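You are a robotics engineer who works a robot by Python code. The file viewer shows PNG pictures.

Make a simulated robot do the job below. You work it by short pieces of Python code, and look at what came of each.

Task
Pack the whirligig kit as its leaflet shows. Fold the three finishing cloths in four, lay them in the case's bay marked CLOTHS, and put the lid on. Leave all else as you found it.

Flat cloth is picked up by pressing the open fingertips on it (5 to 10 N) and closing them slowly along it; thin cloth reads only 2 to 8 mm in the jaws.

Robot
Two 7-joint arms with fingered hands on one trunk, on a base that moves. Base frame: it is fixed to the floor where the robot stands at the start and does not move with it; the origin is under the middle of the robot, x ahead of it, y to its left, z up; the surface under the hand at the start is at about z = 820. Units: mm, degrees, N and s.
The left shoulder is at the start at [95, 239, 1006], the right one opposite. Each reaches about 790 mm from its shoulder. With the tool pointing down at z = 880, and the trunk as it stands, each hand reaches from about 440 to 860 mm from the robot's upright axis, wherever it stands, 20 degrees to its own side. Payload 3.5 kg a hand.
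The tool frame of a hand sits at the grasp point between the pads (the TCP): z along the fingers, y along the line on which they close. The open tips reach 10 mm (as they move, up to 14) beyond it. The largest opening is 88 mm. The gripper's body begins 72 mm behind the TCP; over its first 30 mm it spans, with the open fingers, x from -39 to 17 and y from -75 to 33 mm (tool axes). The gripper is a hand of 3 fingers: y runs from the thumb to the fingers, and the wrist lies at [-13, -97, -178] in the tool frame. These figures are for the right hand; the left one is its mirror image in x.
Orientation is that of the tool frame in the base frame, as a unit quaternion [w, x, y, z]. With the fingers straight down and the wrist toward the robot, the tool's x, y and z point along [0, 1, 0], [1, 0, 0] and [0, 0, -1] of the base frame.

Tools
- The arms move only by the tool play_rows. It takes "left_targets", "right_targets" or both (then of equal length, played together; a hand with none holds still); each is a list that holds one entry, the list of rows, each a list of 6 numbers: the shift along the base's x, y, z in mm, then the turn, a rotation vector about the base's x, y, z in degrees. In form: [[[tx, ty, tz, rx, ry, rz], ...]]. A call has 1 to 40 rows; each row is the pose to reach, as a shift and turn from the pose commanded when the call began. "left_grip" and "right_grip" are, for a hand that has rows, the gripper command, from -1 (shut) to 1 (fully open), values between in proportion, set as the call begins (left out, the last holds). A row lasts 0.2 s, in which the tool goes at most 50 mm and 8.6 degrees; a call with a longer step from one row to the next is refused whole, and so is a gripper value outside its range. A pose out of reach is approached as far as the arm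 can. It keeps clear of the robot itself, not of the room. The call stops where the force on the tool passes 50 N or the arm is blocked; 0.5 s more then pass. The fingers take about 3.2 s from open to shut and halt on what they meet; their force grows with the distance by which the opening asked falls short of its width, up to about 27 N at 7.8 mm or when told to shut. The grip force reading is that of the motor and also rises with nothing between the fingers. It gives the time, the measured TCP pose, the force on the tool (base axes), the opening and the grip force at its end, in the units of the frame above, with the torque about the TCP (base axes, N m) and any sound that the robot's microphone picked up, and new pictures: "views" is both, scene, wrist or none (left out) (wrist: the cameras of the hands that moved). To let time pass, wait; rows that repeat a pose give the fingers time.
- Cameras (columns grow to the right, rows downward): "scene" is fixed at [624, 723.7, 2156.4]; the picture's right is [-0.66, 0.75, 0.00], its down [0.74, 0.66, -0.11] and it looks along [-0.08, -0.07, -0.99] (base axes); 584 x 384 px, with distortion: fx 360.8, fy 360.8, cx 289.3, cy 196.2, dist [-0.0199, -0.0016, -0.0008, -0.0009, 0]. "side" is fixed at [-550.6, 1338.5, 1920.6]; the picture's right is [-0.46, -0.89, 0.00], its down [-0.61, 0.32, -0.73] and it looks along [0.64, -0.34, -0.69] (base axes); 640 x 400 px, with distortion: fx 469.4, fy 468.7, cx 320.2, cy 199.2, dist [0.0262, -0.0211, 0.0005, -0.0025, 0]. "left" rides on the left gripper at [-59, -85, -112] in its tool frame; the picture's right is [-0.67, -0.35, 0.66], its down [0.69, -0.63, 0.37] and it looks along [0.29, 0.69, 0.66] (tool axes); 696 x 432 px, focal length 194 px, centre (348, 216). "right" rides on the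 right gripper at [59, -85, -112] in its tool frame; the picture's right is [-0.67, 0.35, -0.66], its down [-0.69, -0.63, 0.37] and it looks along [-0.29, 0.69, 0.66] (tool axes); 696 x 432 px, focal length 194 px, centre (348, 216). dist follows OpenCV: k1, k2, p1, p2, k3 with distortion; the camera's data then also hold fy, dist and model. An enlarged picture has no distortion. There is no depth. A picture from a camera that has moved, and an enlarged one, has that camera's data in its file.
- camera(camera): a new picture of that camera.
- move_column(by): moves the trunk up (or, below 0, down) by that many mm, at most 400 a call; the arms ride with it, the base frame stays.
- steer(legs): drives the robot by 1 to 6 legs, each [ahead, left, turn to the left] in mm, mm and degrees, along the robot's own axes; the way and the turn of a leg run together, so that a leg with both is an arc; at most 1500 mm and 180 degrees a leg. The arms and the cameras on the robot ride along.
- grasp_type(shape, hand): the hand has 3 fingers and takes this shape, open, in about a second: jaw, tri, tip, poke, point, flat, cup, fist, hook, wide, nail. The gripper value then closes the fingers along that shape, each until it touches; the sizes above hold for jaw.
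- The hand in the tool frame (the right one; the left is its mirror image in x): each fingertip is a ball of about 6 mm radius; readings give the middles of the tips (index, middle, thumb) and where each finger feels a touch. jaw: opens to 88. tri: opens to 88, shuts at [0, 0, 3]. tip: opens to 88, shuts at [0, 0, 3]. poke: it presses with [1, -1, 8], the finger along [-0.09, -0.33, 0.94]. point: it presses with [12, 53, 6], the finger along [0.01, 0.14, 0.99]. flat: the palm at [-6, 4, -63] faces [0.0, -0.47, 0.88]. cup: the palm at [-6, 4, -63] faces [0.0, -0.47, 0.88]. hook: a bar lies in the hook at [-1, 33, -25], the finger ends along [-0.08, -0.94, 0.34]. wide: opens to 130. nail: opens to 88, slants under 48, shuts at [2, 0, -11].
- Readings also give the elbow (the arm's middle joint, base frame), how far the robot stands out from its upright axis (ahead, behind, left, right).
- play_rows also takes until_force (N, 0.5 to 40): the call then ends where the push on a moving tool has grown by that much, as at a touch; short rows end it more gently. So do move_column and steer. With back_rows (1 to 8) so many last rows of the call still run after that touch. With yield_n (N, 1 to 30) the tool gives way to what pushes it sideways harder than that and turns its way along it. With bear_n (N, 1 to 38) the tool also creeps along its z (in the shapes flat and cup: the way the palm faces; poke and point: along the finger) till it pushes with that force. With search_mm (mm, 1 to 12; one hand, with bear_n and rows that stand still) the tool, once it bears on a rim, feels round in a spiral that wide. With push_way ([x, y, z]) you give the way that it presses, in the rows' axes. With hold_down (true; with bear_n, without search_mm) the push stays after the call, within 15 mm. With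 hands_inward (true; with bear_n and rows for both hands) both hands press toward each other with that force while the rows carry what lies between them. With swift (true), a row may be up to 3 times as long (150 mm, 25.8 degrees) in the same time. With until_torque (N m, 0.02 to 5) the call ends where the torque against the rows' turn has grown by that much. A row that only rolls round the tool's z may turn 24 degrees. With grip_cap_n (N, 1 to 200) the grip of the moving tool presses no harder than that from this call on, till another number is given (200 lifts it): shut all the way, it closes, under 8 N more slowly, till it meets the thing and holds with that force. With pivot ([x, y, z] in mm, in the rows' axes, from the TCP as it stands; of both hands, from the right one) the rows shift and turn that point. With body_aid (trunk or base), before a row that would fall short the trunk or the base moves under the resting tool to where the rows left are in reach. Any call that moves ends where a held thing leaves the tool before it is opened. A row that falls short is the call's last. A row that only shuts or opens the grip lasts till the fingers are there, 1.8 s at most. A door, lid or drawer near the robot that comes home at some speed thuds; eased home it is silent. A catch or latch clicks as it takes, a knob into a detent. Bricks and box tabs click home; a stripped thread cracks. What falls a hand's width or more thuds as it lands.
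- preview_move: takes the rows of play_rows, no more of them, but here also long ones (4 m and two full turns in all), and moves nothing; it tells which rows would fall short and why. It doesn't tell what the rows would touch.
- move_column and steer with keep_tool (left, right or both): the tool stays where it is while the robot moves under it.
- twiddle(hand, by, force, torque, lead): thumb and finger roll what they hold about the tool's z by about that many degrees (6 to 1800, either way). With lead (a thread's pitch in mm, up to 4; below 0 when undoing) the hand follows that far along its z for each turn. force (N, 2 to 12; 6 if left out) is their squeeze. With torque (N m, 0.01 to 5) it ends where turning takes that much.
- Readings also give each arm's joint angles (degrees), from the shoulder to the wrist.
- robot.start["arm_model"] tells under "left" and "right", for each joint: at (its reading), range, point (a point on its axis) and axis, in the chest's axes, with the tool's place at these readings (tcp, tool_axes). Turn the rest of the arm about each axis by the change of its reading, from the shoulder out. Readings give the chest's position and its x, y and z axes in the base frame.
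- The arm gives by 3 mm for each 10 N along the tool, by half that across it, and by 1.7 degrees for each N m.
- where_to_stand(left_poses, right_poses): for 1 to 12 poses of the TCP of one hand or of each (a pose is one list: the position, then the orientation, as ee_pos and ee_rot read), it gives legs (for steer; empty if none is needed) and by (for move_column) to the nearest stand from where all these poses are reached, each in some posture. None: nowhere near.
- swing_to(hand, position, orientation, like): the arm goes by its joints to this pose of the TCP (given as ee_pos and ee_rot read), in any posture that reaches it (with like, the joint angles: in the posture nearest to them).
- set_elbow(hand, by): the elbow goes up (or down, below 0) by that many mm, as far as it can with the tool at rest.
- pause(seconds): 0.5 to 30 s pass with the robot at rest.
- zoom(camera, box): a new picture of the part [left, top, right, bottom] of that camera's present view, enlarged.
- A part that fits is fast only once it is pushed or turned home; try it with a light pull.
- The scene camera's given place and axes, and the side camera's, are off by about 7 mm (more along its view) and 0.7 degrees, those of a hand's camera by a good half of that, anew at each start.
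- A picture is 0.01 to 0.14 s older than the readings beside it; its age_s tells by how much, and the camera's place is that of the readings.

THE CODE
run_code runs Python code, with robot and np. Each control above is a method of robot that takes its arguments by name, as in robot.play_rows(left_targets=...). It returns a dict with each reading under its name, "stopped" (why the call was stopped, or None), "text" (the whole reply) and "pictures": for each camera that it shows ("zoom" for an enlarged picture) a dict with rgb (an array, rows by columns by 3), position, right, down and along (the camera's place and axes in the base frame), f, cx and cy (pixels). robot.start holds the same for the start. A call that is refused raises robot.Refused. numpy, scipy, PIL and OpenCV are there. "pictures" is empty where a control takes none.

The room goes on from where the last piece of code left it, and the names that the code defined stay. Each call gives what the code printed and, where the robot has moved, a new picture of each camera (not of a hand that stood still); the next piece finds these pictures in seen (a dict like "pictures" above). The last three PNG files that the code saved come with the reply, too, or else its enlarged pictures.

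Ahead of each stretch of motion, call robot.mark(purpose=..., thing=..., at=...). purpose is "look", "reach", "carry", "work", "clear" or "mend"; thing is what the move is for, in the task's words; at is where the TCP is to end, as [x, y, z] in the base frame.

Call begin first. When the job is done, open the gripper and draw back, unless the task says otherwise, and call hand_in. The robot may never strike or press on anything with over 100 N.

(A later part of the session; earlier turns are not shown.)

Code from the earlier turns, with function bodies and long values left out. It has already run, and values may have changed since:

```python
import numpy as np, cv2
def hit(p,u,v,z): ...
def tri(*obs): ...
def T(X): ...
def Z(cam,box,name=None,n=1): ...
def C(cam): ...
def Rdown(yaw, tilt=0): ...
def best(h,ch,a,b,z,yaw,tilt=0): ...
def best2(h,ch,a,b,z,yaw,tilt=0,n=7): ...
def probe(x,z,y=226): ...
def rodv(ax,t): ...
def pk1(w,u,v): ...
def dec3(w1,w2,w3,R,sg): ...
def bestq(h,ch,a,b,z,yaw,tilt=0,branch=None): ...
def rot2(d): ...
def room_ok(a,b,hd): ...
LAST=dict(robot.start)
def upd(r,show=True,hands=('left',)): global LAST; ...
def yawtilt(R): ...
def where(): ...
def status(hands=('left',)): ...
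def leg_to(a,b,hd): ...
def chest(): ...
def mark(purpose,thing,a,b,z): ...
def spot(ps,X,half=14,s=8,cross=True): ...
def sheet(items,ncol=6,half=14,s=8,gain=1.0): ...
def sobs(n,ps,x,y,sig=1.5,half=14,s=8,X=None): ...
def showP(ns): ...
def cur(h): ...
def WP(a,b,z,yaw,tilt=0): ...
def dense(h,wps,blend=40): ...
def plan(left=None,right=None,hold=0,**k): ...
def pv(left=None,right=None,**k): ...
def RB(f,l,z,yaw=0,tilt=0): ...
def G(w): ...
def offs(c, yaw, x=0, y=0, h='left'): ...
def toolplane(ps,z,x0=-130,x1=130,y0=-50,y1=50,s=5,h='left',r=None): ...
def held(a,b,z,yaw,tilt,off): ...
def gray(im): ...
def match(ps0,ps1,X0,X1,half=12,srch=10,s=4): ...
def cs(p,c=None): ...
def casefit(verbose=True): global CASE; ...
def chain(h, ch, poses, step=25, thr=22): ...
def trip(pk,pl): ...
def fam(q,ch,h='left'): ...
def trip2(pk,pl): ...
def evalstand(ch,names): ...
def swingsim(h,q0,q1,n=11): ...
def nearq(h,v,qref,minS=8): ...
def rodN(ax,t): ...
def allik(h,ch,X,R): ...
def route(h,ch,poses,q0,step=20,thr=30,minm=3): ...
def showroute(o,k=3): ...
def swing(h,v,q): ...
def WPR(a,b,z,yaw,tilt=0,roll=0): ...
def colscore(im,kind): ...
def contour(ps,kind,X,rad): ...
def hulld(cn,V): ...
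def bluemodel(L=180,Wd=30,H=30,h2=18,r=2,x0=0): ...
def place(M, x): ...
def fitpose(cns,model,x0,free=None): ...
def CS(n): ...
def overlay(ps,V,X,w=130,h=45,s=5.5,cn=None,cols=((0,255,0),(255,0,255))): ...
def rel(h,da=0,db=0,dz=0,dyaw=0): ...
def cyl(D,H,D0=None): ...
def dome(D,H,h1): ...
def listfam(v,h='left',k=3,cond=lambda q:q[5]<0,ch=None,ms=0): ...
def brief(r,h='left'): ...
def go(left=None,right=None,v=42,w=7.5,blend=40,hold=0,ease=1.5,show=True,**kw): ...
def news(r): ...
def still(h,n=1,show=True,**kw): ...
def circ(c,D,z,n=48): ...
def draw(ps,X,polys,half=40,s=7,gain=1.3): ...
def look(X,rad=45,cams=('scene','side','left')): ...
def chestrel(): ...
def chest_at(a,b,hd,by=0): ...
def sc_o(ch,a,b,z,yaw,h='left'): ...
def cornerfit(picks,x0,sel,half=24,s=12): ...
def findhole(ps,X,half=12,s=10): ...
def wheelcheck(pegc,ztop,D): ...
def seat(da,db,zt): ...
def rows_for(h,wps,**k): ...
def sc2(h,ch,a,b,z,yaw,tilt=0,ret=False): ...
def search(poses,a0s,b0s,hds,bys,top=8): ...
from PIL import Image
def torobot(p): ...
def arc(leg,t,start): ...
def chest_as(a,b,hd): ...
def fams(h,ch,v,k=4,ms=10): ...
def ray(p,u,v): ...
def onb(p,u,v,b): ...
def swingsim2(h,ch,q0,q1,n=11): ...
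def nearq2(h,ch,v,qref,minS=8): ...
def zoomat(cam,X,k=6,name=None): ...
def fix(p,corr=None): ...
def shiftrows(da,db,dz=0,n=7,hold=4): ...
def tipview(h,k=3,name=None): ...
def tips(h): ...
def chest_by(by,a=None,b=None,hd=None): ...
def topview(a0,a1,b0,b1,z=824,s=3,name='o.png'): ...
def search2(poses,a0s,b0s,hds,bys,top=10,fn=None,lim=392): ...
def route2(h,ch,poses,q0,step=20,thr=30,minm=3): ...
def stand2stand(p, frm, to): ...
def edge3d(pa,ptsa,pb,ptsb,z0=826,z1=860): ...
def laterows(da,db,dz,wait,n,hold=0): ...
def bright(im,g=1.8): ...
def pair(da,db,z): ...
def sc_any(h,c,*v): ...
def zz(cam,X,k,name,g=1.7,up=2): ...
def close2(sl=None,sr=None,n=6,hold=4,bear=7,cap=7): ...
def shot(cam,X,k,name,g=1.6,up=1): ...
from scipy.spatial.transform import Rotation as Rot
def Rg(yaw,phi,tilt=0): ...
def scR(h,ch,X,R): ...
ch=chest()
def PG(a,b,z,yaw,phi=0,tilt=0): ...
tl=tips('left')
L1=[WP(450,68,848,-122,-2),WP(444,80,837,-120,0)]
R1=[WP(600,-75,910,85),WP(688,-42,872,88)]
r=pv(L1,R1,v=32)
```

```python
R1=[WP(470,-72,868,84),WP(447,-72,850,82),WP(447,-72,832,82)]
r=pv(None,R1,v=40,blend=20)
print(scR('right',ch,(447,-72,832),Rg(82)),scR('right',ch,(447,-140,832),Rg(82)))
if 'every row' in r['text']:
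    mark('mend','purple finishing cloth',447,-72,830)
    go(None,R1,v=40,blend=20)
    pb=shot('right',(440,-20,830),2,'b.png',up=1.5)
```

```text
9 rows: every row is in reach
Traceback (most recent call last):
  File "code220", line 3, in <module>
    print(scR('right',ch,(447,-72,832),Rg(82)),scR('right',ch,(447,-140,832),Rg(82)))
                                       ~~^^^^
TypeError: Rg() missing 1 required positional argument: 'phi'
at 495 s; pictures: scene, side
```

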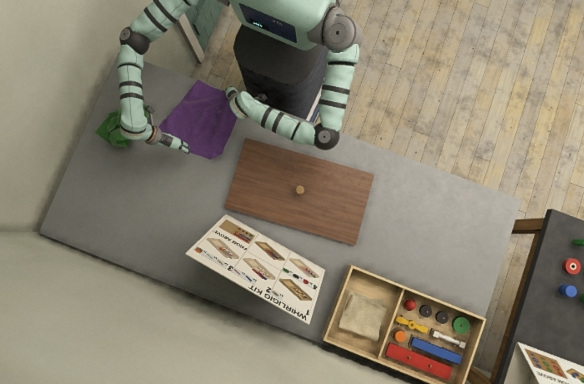

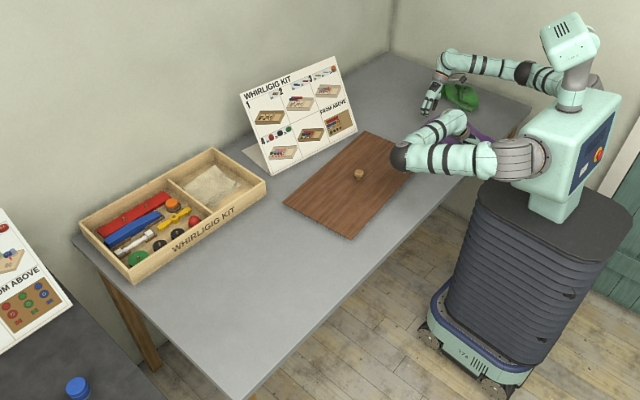

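```python
def Rg(yaw,phi=0,tilt=0): return Rdown(yaw,tilt)*Rot.from_euler('y',phi,degrees=True)
print(scR('right',ch,(447,-72,832),Rg(82)),scR('right',ch,(447,-140,832),Rg(82)))
mark('mend','purple finishing cloth',447,-135,830)
go(None,R1,v=40,blend=20)
still('right',2,bear_n=4)
r=robot.play_rows(right_targets=shiftrows(0,-52,0,n=6,hold=0),bear_n=4); upd(r,True,['left','right']); news(r)
topview(400,820,-220,220,s=2.2)
pc=shot('left',(450,40,830),2,'c.png',up=1.5);pb=shot('right',(440,-20,830),2,'b.png',up=1.5)
```

```text
(29, array([ 13.,  56., -13., 130., 109., -91., -14.]), array([ 217., -333.,  953.])) (41, array([  5.,  62.,  -4., 123., 119., -91., -28.]), array([ 185., -353.,  981.]))
t 497.3 stopped: None base [132.1 159.9  -3.5] chest z 1129.2
  right [447.5 -72.3 831.4] yaw/tilt/roll (np.float64(81.6), -0.1, -0.5) F [-0.  -0.6  0.5] w 40.0 gf 0.0 q [ 30  82 -41 132 107 -56 -24] elbow [ 253. -375. 1076.]
t 497.9 stopped: None base [132.1 159.9  -3.5] chest z 1129.3
  right [446.8 -72.6 830.7] yaw/tilt/roll (np.float64(81.8), -0.1, -0.5) F [-0.2 -0.6  1.6] w 40.0 gf 0.0 q [ 30  81 -41 132 107 -56 -25] elbow [ 253. -375. 1076.]
t 499.5 stopped: None base [132.1 159.9  -3.5] chest z 1129.3
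  left [443.7  80.  836.5] yaw/tilt/roll (np.float64(-119.8), -0.1, -0.4) F [ 1.  -0.6 -0.5] w 42.3 gf 0.2 q [ 73  32 -74 111 104 -66 -11] elbow [ 504.  445. 1030.]
  right [ 446.9 -124.2  830.3] yaw/tilt/roll (np.float64(81.8), 0.1, -0.4) F [-0.3  0.1  3.3] w 42.6 gf 0.0 q [ 22  89 -36 127 120 -53 -42] elbow [ 226. -384. 1108.]
at 500 s; pictures: scene, right, side, o.png, c.png, b.png
```

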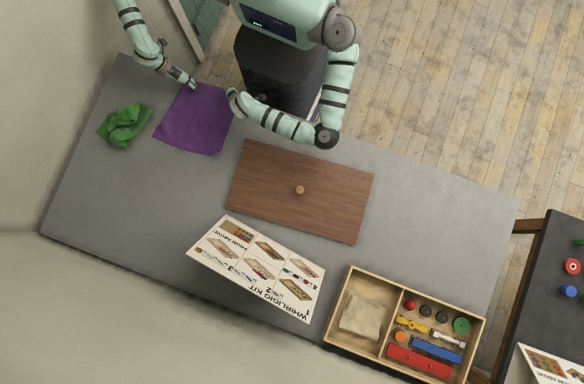

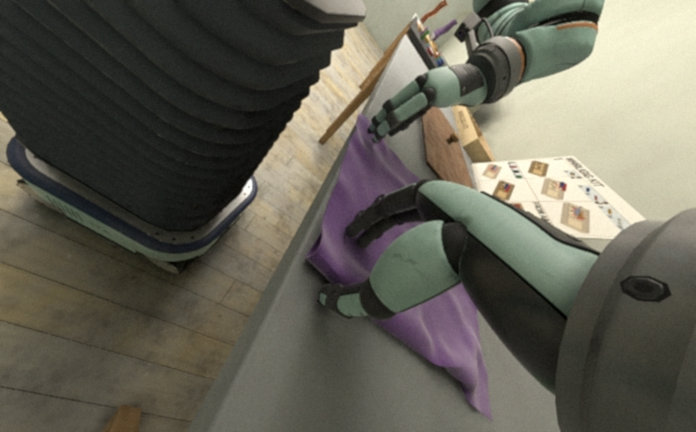

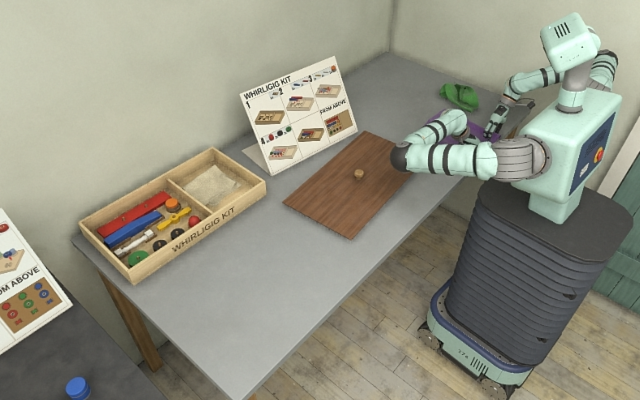

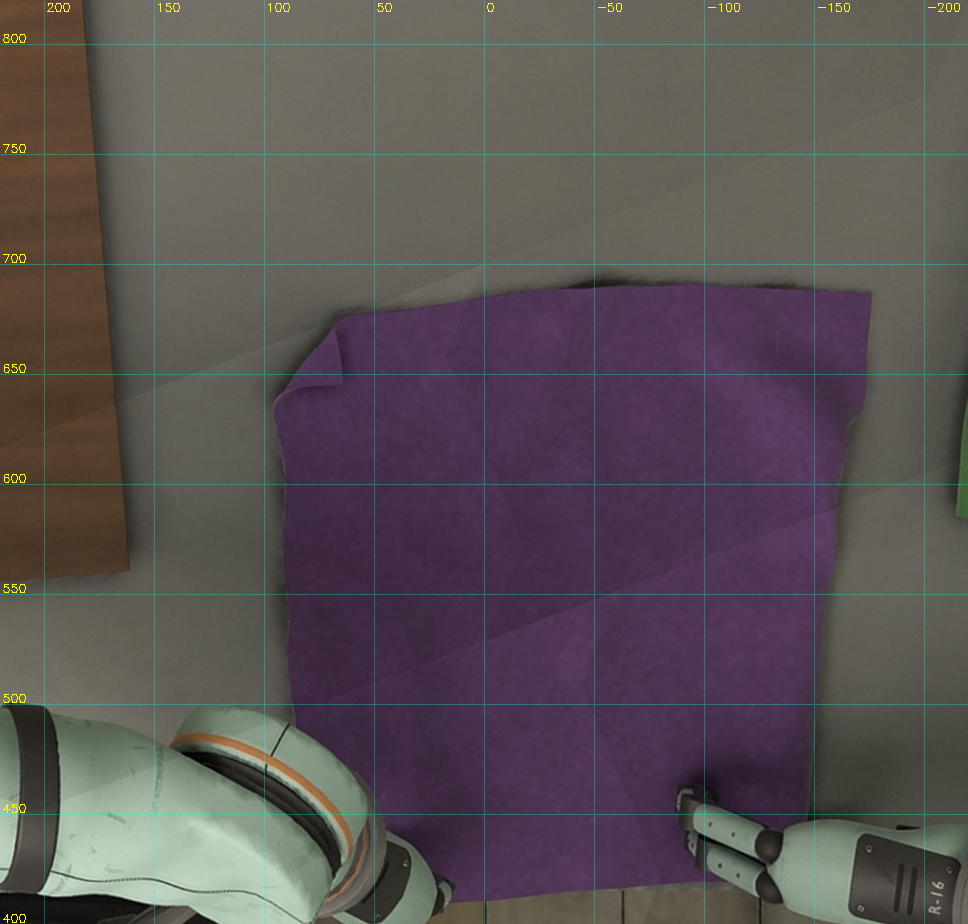

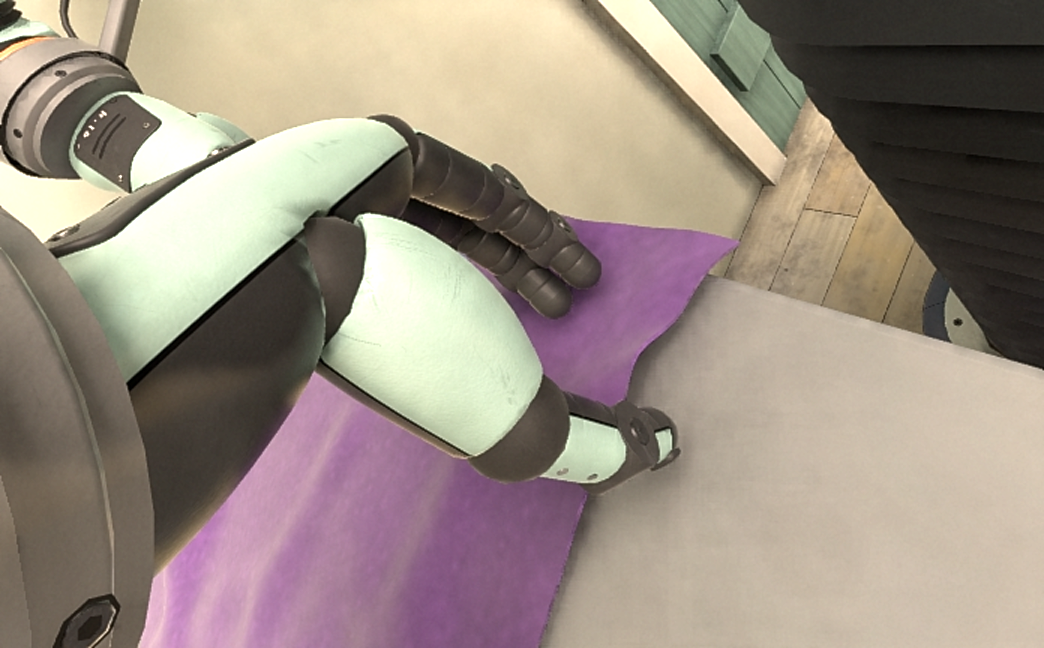

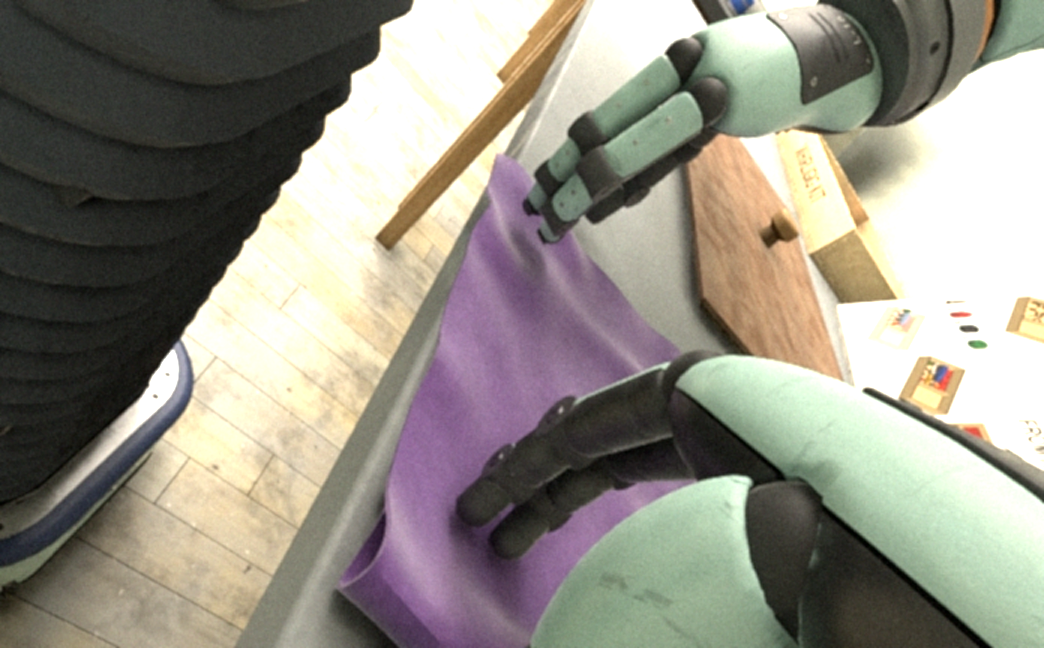

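```python
X,e=tri((pc,739/1.5,241/1.5),(pb,497/1.5,153/1.5)); print('C1',T(X),e)
for u in ((343,585),(385,515),(392,470),(435,350),(470,240),(490,190)): print(u,[T(hit(pb,u[0]/1.5,u[1]/1.5,z)).round() for z in (821,826,832)])
pb2=shot('right',(430,-130,825),4,'b.png',up=1.5)
ch=chest()
for v in [(433,-57,830,-86),(433,-57,830,-75),(433,-20,985,-86),(433,-140,845,-86),(450,-140,845,-86),(470,-140,845,-86)]: print(v,scR('left',ch,v[:3],Rg(v[3])))
for v in [(666,-41,830,93),(666,-41,830,80),(666,0,985,85),(666,-140,845,90),(700,-140,845,90)]: print(v,scR('right',ch,v[:3],Rg(v[3])))
```

```text
C1 [404.4  93.7 816.3] [1.1, 1.1]
(343, 585) [array([ 423., -137.,  821.]), array([ 421., -139.,  826.]), array([ 418., -142.,  832.])]
(385, 515) [array([ 425., -115.,  821.]), array([ 423., -118.,  826.]), array([ 421., -123.,  832.])]
(392, 470) [array([ 422., -102.,  821.]), array([ 420., -106.,  826.]), array([ 418., -111.,  832.])]
(435, 350) [array([418., -53., 821.]), array([417., -59., 826.]), array([414., -67., 832.])]
(470, 240) [array([412.,  10., 821.]), array([410.,   1., 826.]), array([408., -10., 832.])]
(490, 190) [array([410.,  51., 821.]), array([408.,  40., 826.]), array([406.,  27., 832.])]
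(433, -57, 830, -86) (34, array([ 91.,  11., -89.,  99.,  69., -52.,  50.]), array([ 513.,  309., 1078.]))
(433, -57, 830, -75) (33, array([ 91.,  10., -89., 101.,  63., -60.,  69.]), array([ 511.,  303., 1077.]))
(433, -20, 985, -86) (50, array([117.,  27., -87., 113.,  93., -47.,  51.]), array([ 510.,  344., 1244.]))
(433, -140, 845, -86) None
(450, -140, 845, -86) None
(470, -140, 845, -86) None
(666, -41, 830, 93) (44, array([  56.,   39.,  -32.,   72.,  120., -102.,  -37.]), array([ 414., -233.,  984.]))
(666, -41, 830, 80) (51, array([ 54.,  43., -35.,  80., 113., -88., -28.]), array([ 400., -255.,  986.]))
(666, 0, 985, 85) (40, array([  65.,   33.,  -17.,   83.,  124., -124.,    1.]), array([ 448., -203., 1014.]))
(666, -140, 845, 90) (43, array([  51.,   39.,  -12.,   67.,  121., -121.,  -35.]), array([ 396., -247.,  973.]))
(700, -140, 845, 90) (42, array([  60.,   39.,  -20.,   53.,  122., -115.,  -44.]), array([ 426., -233., 1004.]))
at 500 s; pictures: b.png
```

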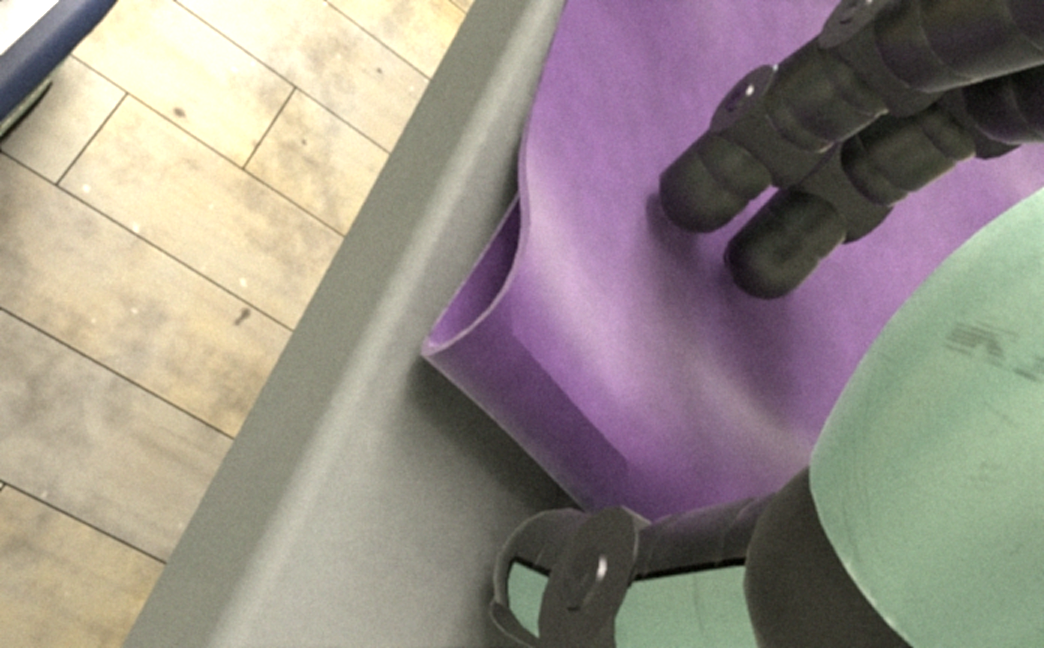

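```python
L1=[WP(442,70,862,-115),WP(437,-44,860,-89),WP(437,-44,833,-89)]
R1=[WP(450,-122,862,82),WP(667,-40,868,91),WP(667,-40,833,91)]
r=pv(L1,R1,v=40,blend=20)
if 'every row' in r['text']:
    mark('reach','purple finishing cloth',552,-42,833)
    go(L1,R1,v=40,blend=20,left_grip=G(42),right_grip=G(42))
    topview(390,820,-220,220,s=2.2)
    pc=shot('left',(437,-44,825),2,'c.png',up=1.5);pb=shot('right',(667,-40,825),2,'b.png',up=1.5)
```

```text
9 rows: every row is in reach
t 501.9 stopped: None base [132.1 159.9  -3.5] chest z 1129.3
  left [436.6 -44.1 832.7] yaw/tilt/roll (np.float64(-89.0), -0.0, -0.2) F [-0.4 -0.6 -0.6] w 42.3 gf 0.1 q [ 79  12 -78 101  73 -64  39] elbow [ 502.  336. 1023.]
  right [666.9 -40.  832.4] yaw/tilt/roll (np.float64(91.0), -0.2, 0.2) F [-0.2  0.3  1.7] w 42.3 gf 0.1 q [ 62  48 -49  75 127 -86 -41] elbow [ 419. -256. 1027.]
at 502 s; pictures: scene, right, left, side, o.png, c.png, b.png
```

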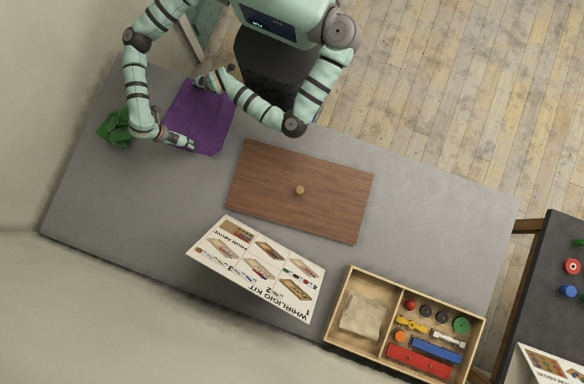

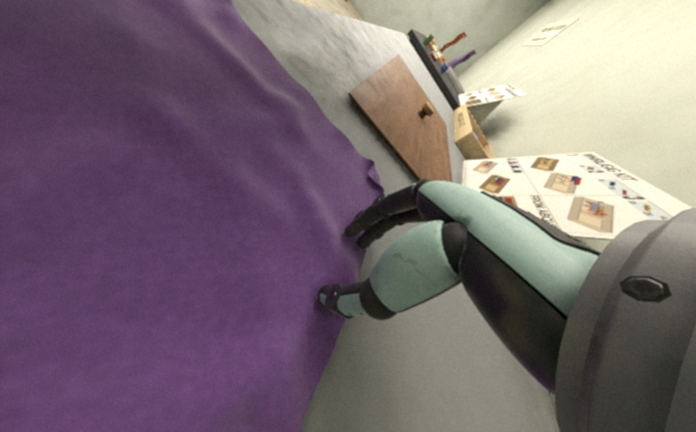

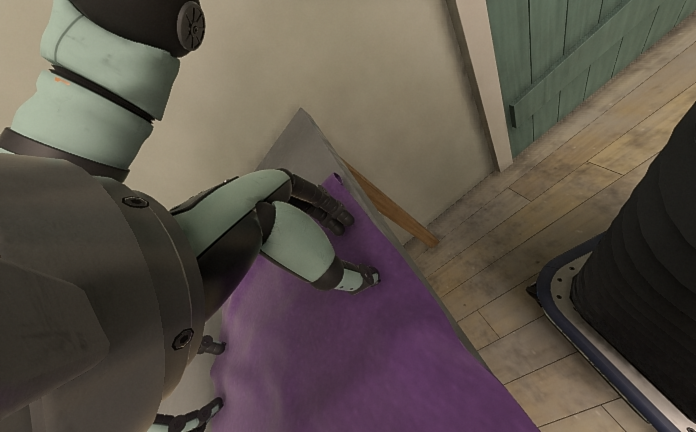

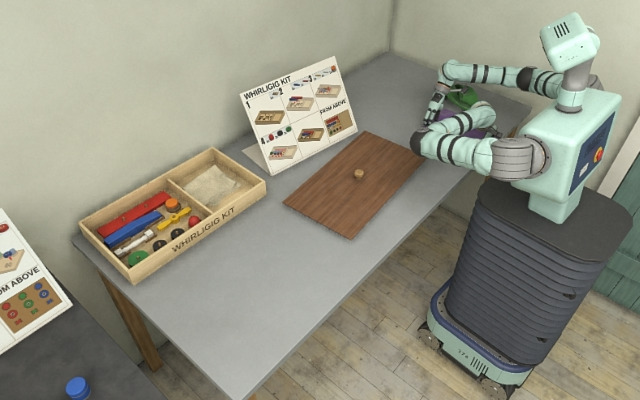

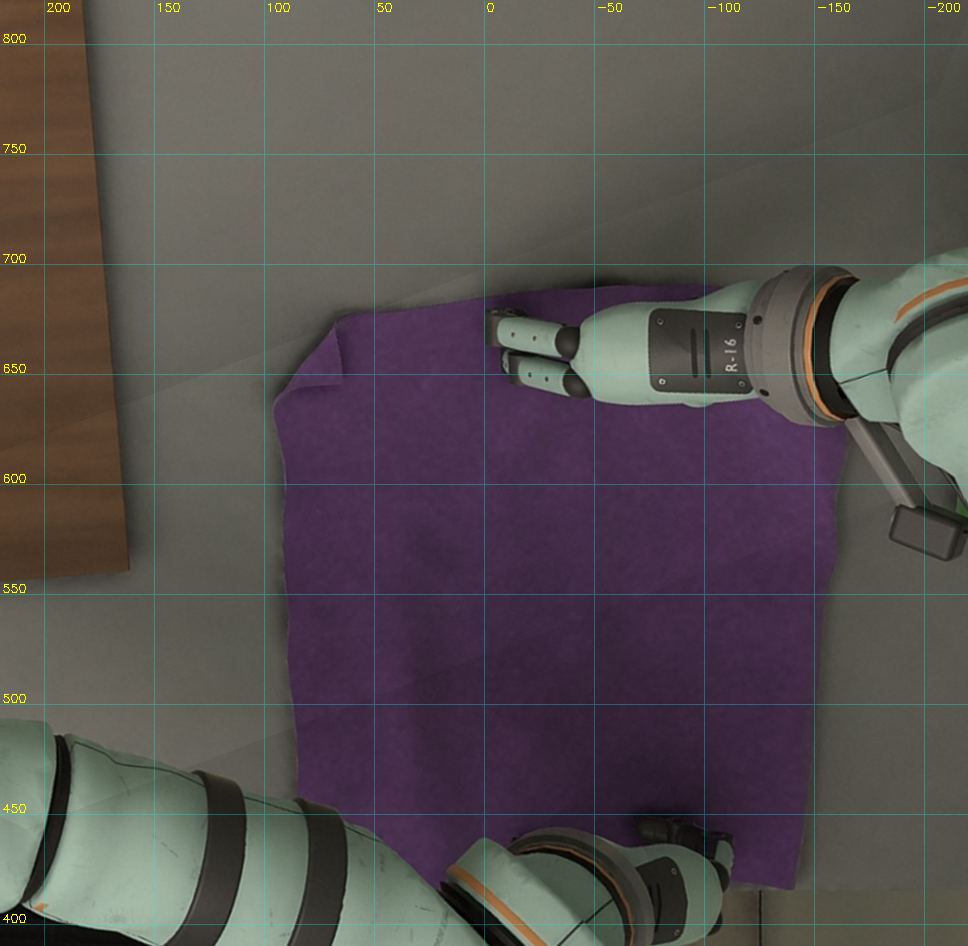

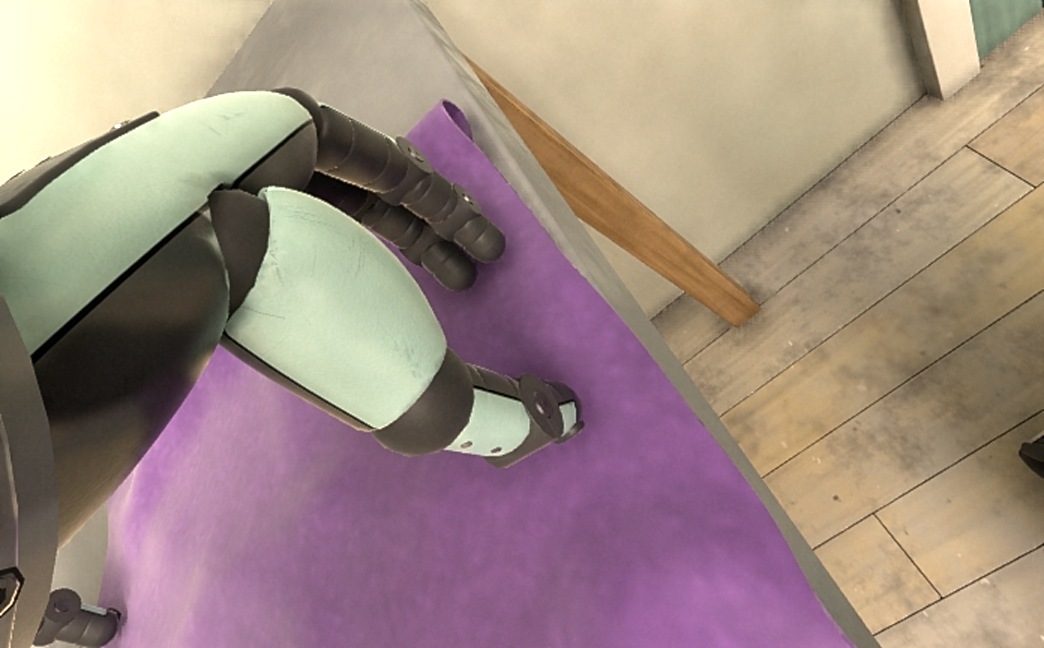

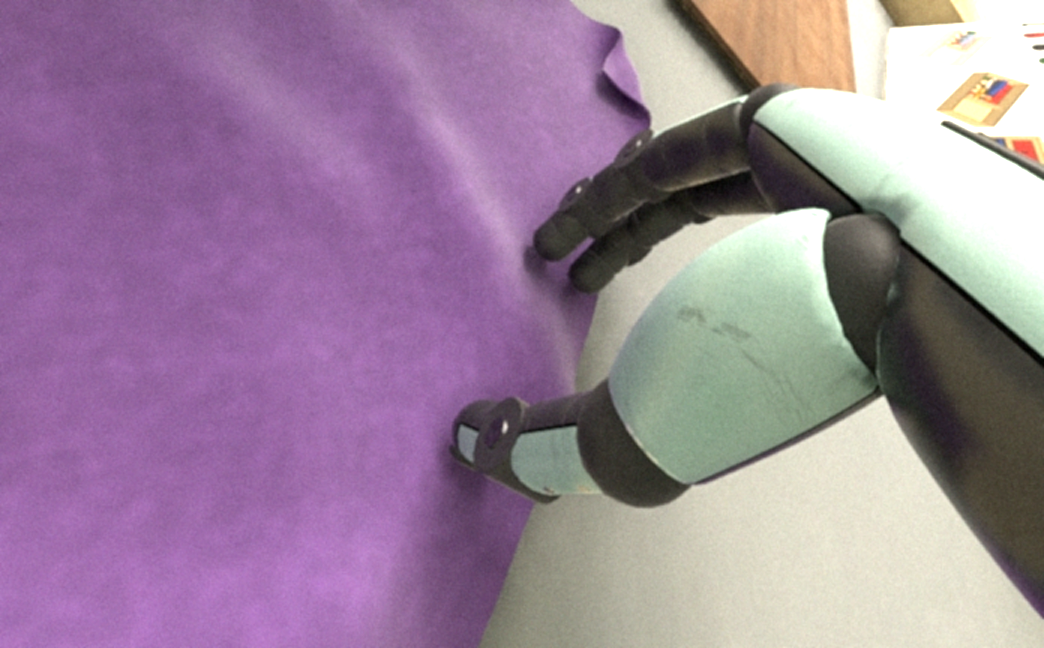

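```python
mark('work','purple finishing cloth',552,-42,830)
still(['left','right'],3,bear_n=7,show=False)
close2((0,0),(0,0),n=7,hold=4)
for h in ('left','right'):
    p=tipview(h,2); Image.fromarray(bright(p['rgb'],1.6)).save(h+'.png')
```

```text
t 507.5 stopped: None base [132.1 159.9  -3.5] chest z 1129.3
  left [436.5 -43.8 831.3] yaw/tilt/roll (np.float64(-89.1), -0.0, -0.2) F [-0.3  0.3  8.8] w 0.0 gf 7.1 q [ 78  12 -78 101  72 -64  39] elbow [ 501.  336. 1022.]
  right [666.6 -39.7 831. ] yaw/tilt/roll (np.float64(90.9), -0.2, 0.2) F [-0.4 -0.2  6.1] w 0.0 gf 7.1 q [ 62  47 -49  75 126 -86 -41] elbow [ 419. -256. 1026.]
left tips [[-5.6, 2.2, 3.1], [9.9, 0.5, 3.8], [0.7, -11.2, 3.1]]
right tips [[5.9, 2.6, 3.1], [-8.9, 4.8, 3.7], [-0.1, -10.0, 2.9]]
at 508 s; pictures: scene, right, left, side, left.png, right.png
```

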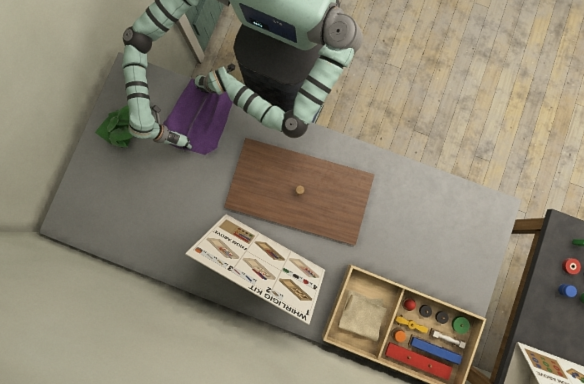

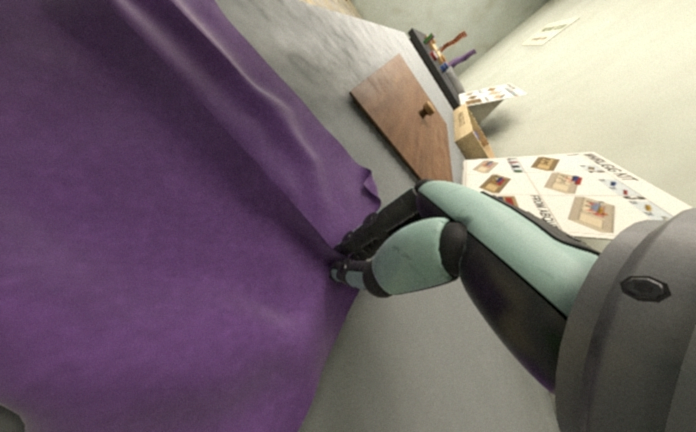

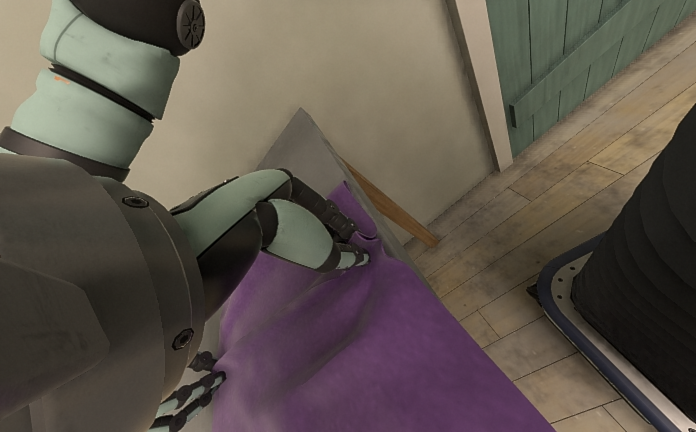

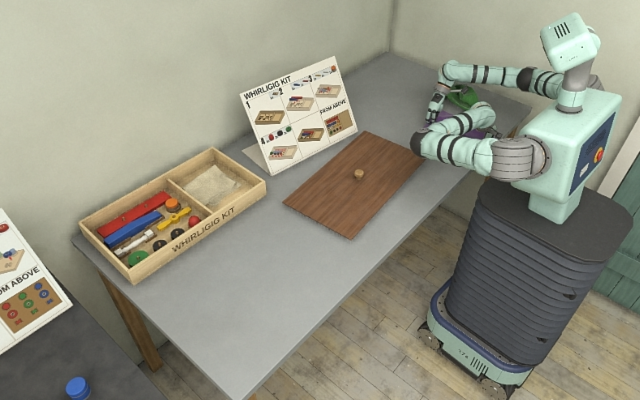

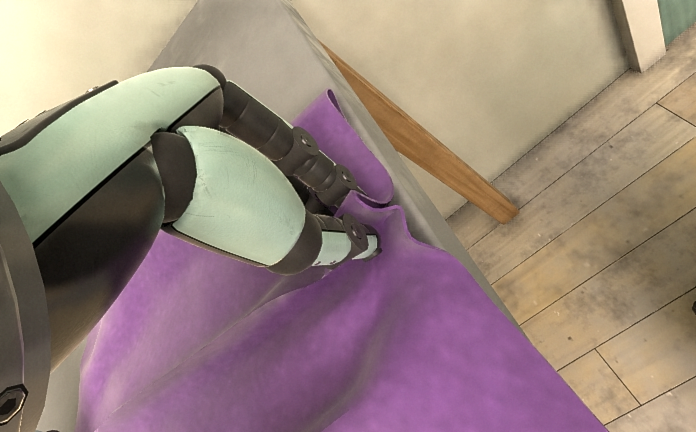

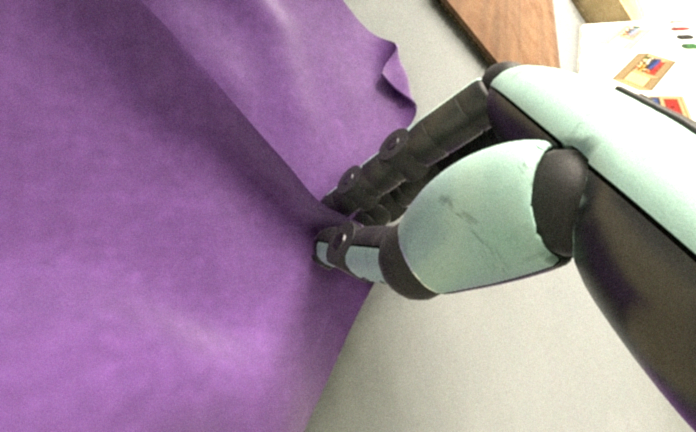

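```python
L1=[WP(446,-25,900,-89),WP(462,85,975,-89)]
R1=[WP(675,-22,900,90),WP(690,85,975,86)]
print(scR('left',ch,(462,85,975),Rg(-89)),scR('right',ch,(690,85,975),Rg(86)),scR('left',ch,(462,-70,842),Rg(-89)))
r=pv(L1,R1,v=24)
if 'every row' in r['text']:
    mark('work','purple finishing cloth',576,85,975)
    go(L1,R1,v=24,hold=1)
    print(LAST['left_fingertips'],LAST['right_fingertips'])
    pa=shot('side',(576,85,920),5,'a.png',up=1.5);pc=shot('left',(540,85,890),1.5,'c.png',up=1.5);pb=shot('right',(560,85,890),1.3,'b.png',up=1.5)
```

```text
(39, array([  61.,   19.,  -37.,  125.,  105., -118.,   46.]), array([477., 402., 968.])) (48, array([  72.,   25.,  -26.,   73.,  115., -113.,   -5.]), array([ 474., -149., 1032.])) (34, array([ 95.,  11., -90.,  92.,  80., -45.,  36.]), array([ 514.,  299., 1102.]))
10 rows: every row is in reach
t 510.6 stopped: None base [132.1 159.9  -3.5] chest z 1129.2
  left [461.9  85.3 971.6] yaw/tilt/roll (np.float64(-88.8), 0.1, 0.3) F [1.1 0.2 0.4] w 0.0 gf 7.6 q [ 89  42 -66 126  97 -70  39] elbow [ 519.  464. 1128.]
  right [690.3  84.7 971.5] yaw/tilt/roll (np.float64(86.1), 0.1, 0.1) F [-0.7 -0.9  0. ] w 0.0 gf 7.5 q [ 82  40 -52  75 127 -88 -16] elbow [ 475. -193. 1099.]
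[[-5.6, 2.2, 3.1], [9.9, 0.5, 3.8], [0.7, -11.2, 3.1]] [[5.7, 4.0, 4.2], [-8.9, 4.8, 3.7], [0.1, -8.4, 2.7]]
at 511 s; pictures: scene, right, left, side, a.png, c.png, b.png
```

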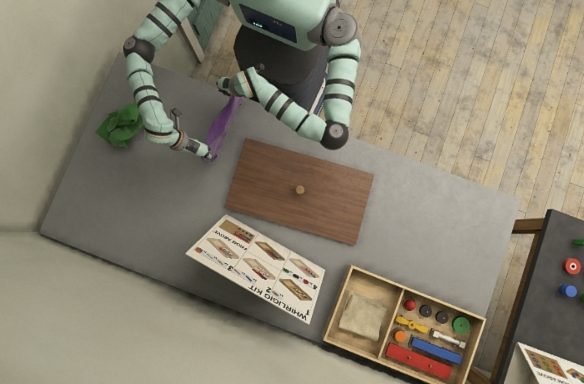

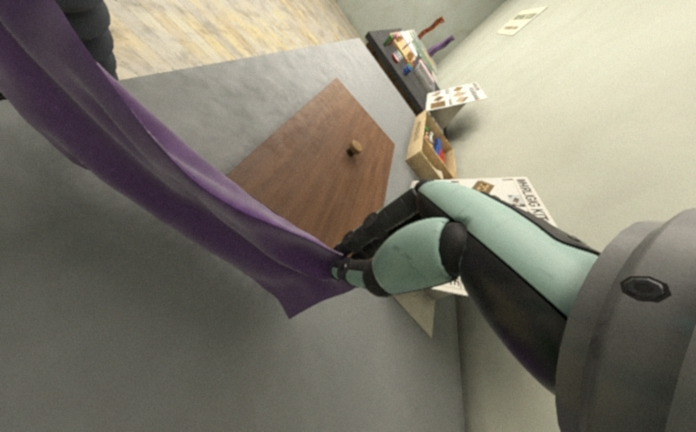

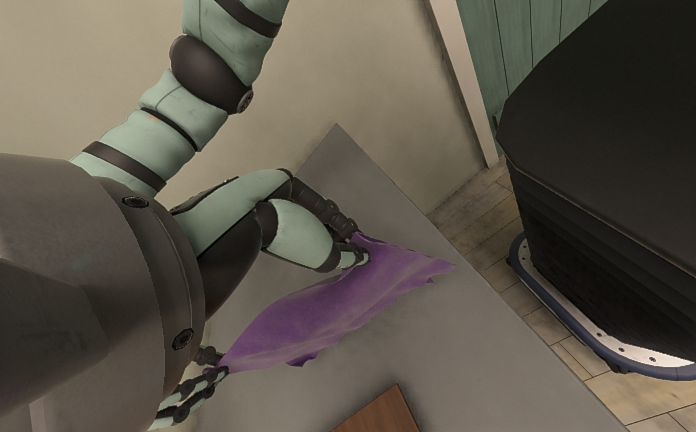

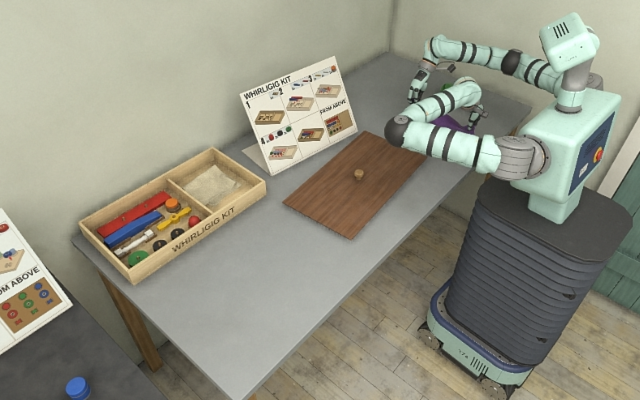

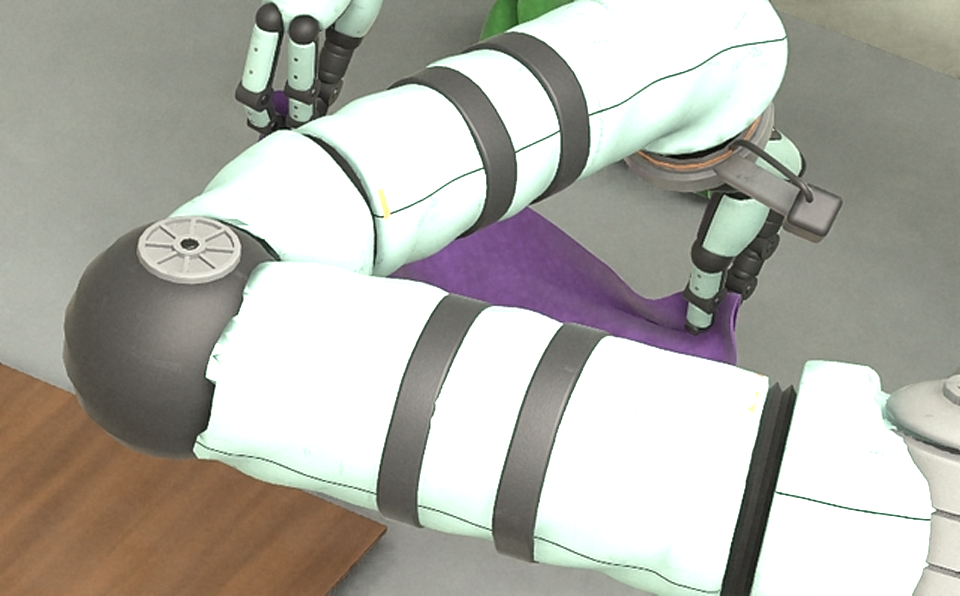

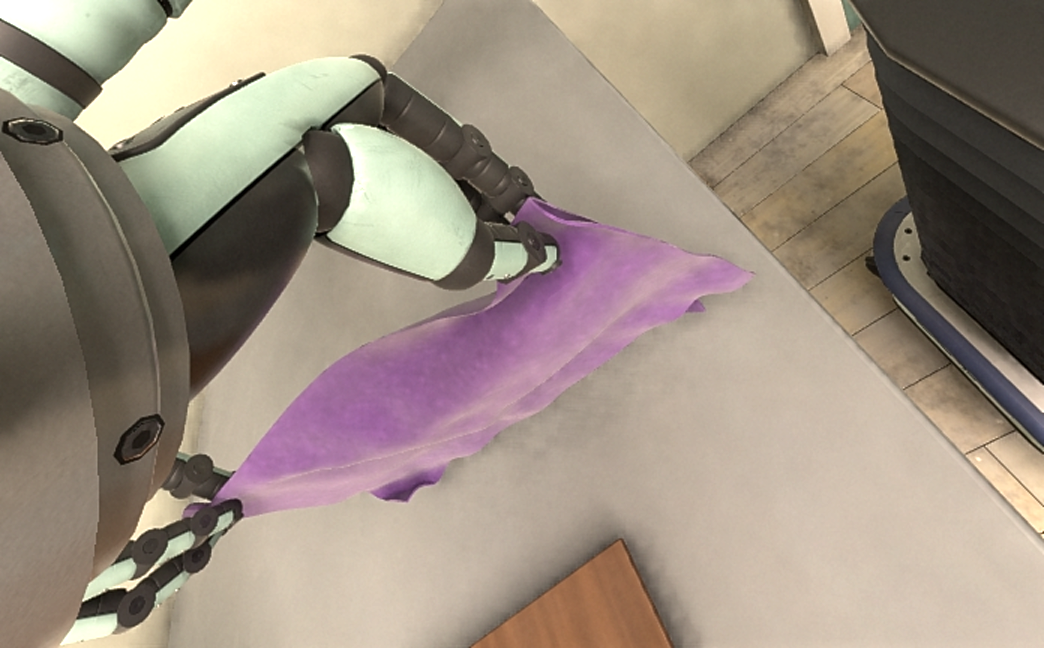

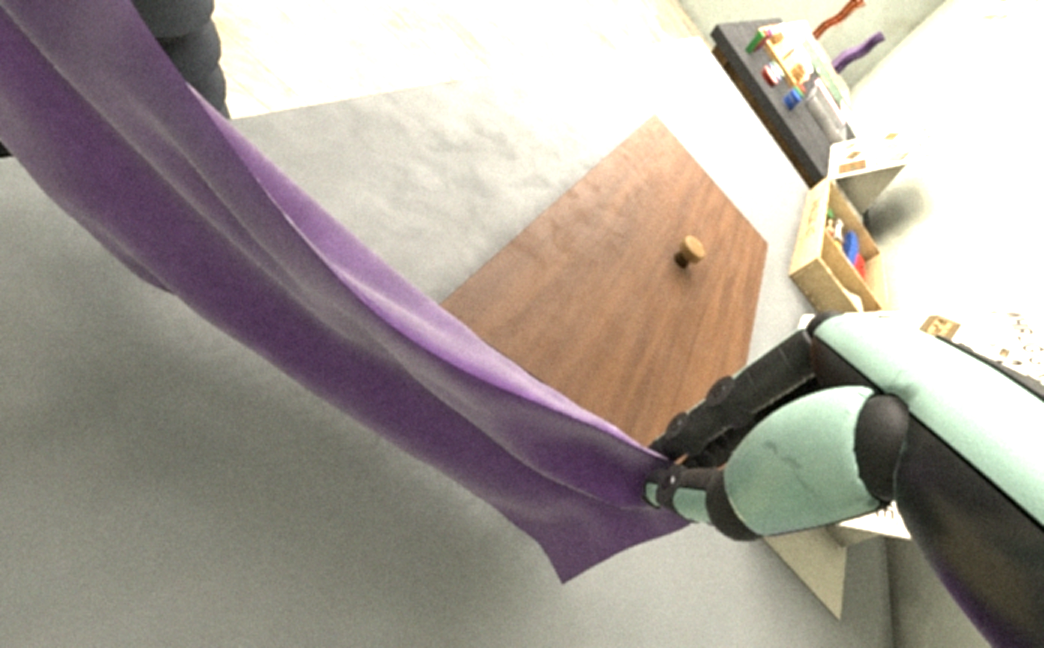

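```python
pc1=shot('left',(450,85,855),6,'c.png',up=1.5); pc2=shot('left',(700,95,860),6,'c2.png',up=1.5); ps=shot('scene',(560,85,900),6,'s.png',up=1.8)
pr=fix(C('right')); Image.fromarray(bright(cv2.resize(Z('right',[0,40,232,184])['rgb'],None,fx=1.5,fy=1.5),1.8)).save('b.png')
```

```text
at 511 s; pictures: c2.png, s.png, b.png
```

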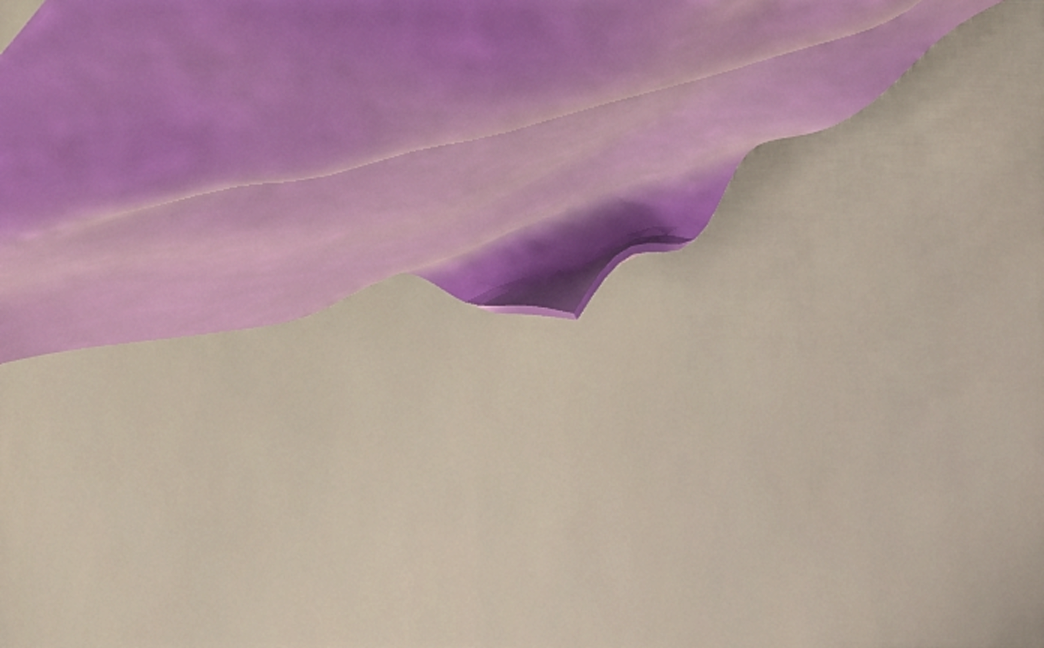

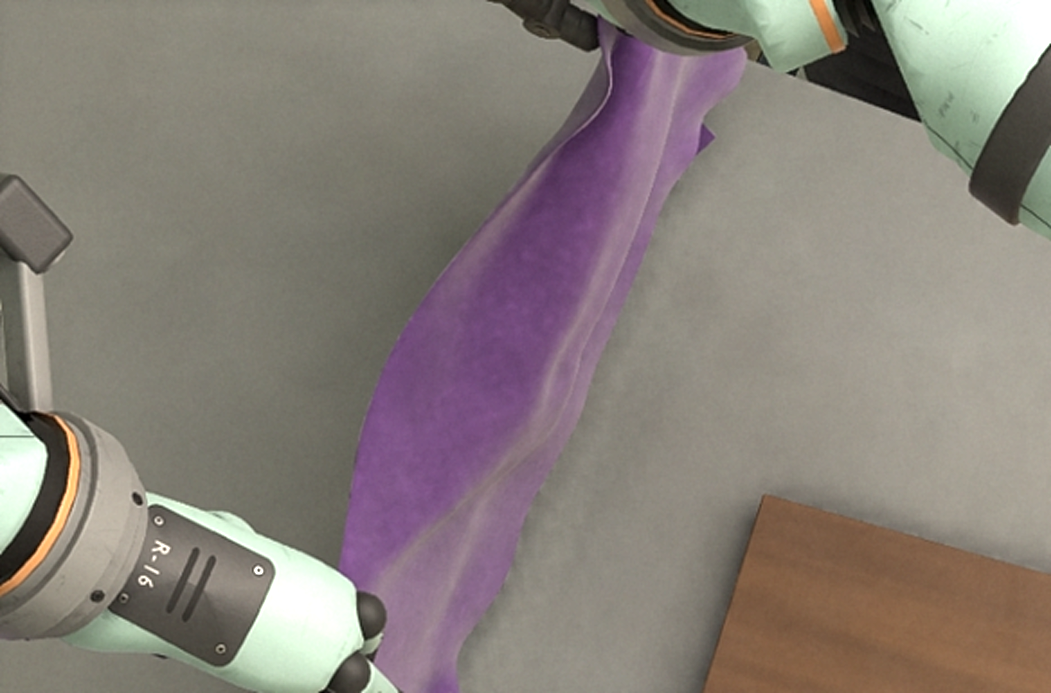

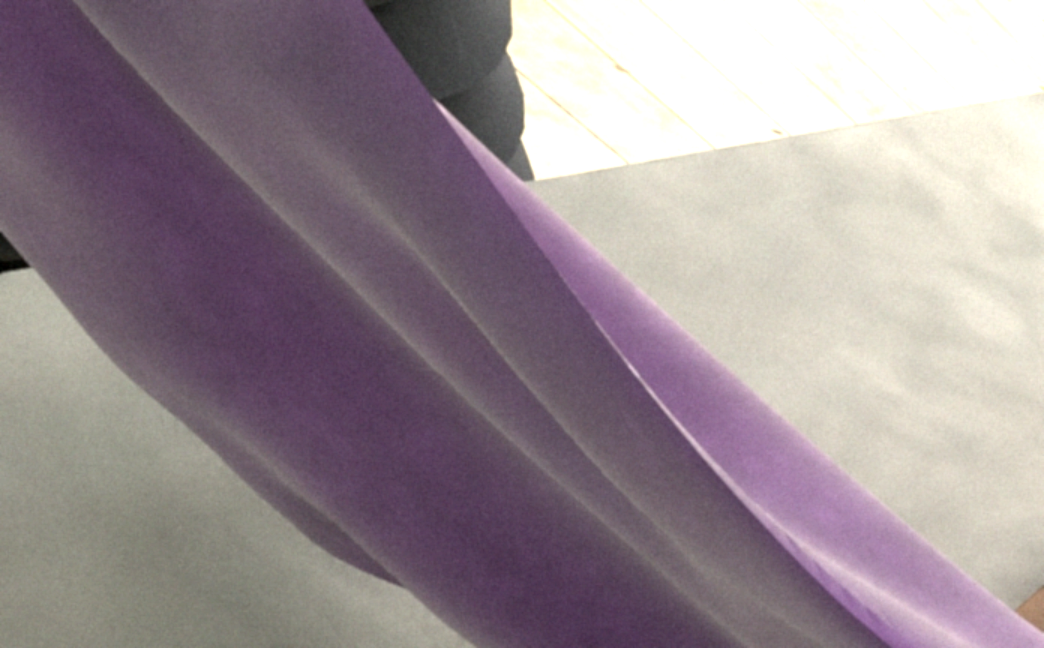

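```python
pts=[(78,946),(20,918),(-30,878),(-66,841)]
L1=[WP(461,b,z,-89) for b,z in pts]; R1=[WP(691,b,z,88) for b,z in pts]
r=pv(L1,R1,v=16,blend=20)
if 'every row' in r['text']:
    mark('work','purple finishing cloth',576,-66,841)
    go(L1,R1,v=16,blend=20,hold=1)
    print(LAST['left_fingertips'],LAST['right_fingertips'])
    topview(390,820,-220,220,s=2.2)
    pc=shot('left',(500,-40,830),1.5,'c.png',up=1.5);pb=shot('right',(640,-20,830),1.3,'b.png',up=1.5)
```

```text
15 rows: every row is in reach
t 515.5 stopped: None base [132.1 159.9  -3.5] chest z 1129.9
  left [461.3 -66.1 841.6] yaw/tilt/roll (np.float64(-89.0), 0.2, -0.3) F [ 0.7 -2.  -0.5] w 0.0 gf 7.0 q [ 81   9 -76  93  77 -63  33] elbow [ 500.  318. 1032.]
  right [691.  -65.7 841.4] yaw/tilt/roll (np.float64(87.9), -0.2, 0.2) F [-0.6 -1.   0.2] w 0.0 gf 6.9 q [ 64  47 -47  68 128 -89 -42] elbow [ 424. -251. 1033.]
[[-5.6, 2.2, 3.1], [9.9, 0.5, 3.8], [0.7, -11.2, 3.1]] [[5.7, 4.0, 4.2], [-8.9, 4.8, 3.7], [0.1, -8.4, 2.7]]
at 516 s; pictures: scene, right, left, side, o.png, c.png, b.png
```

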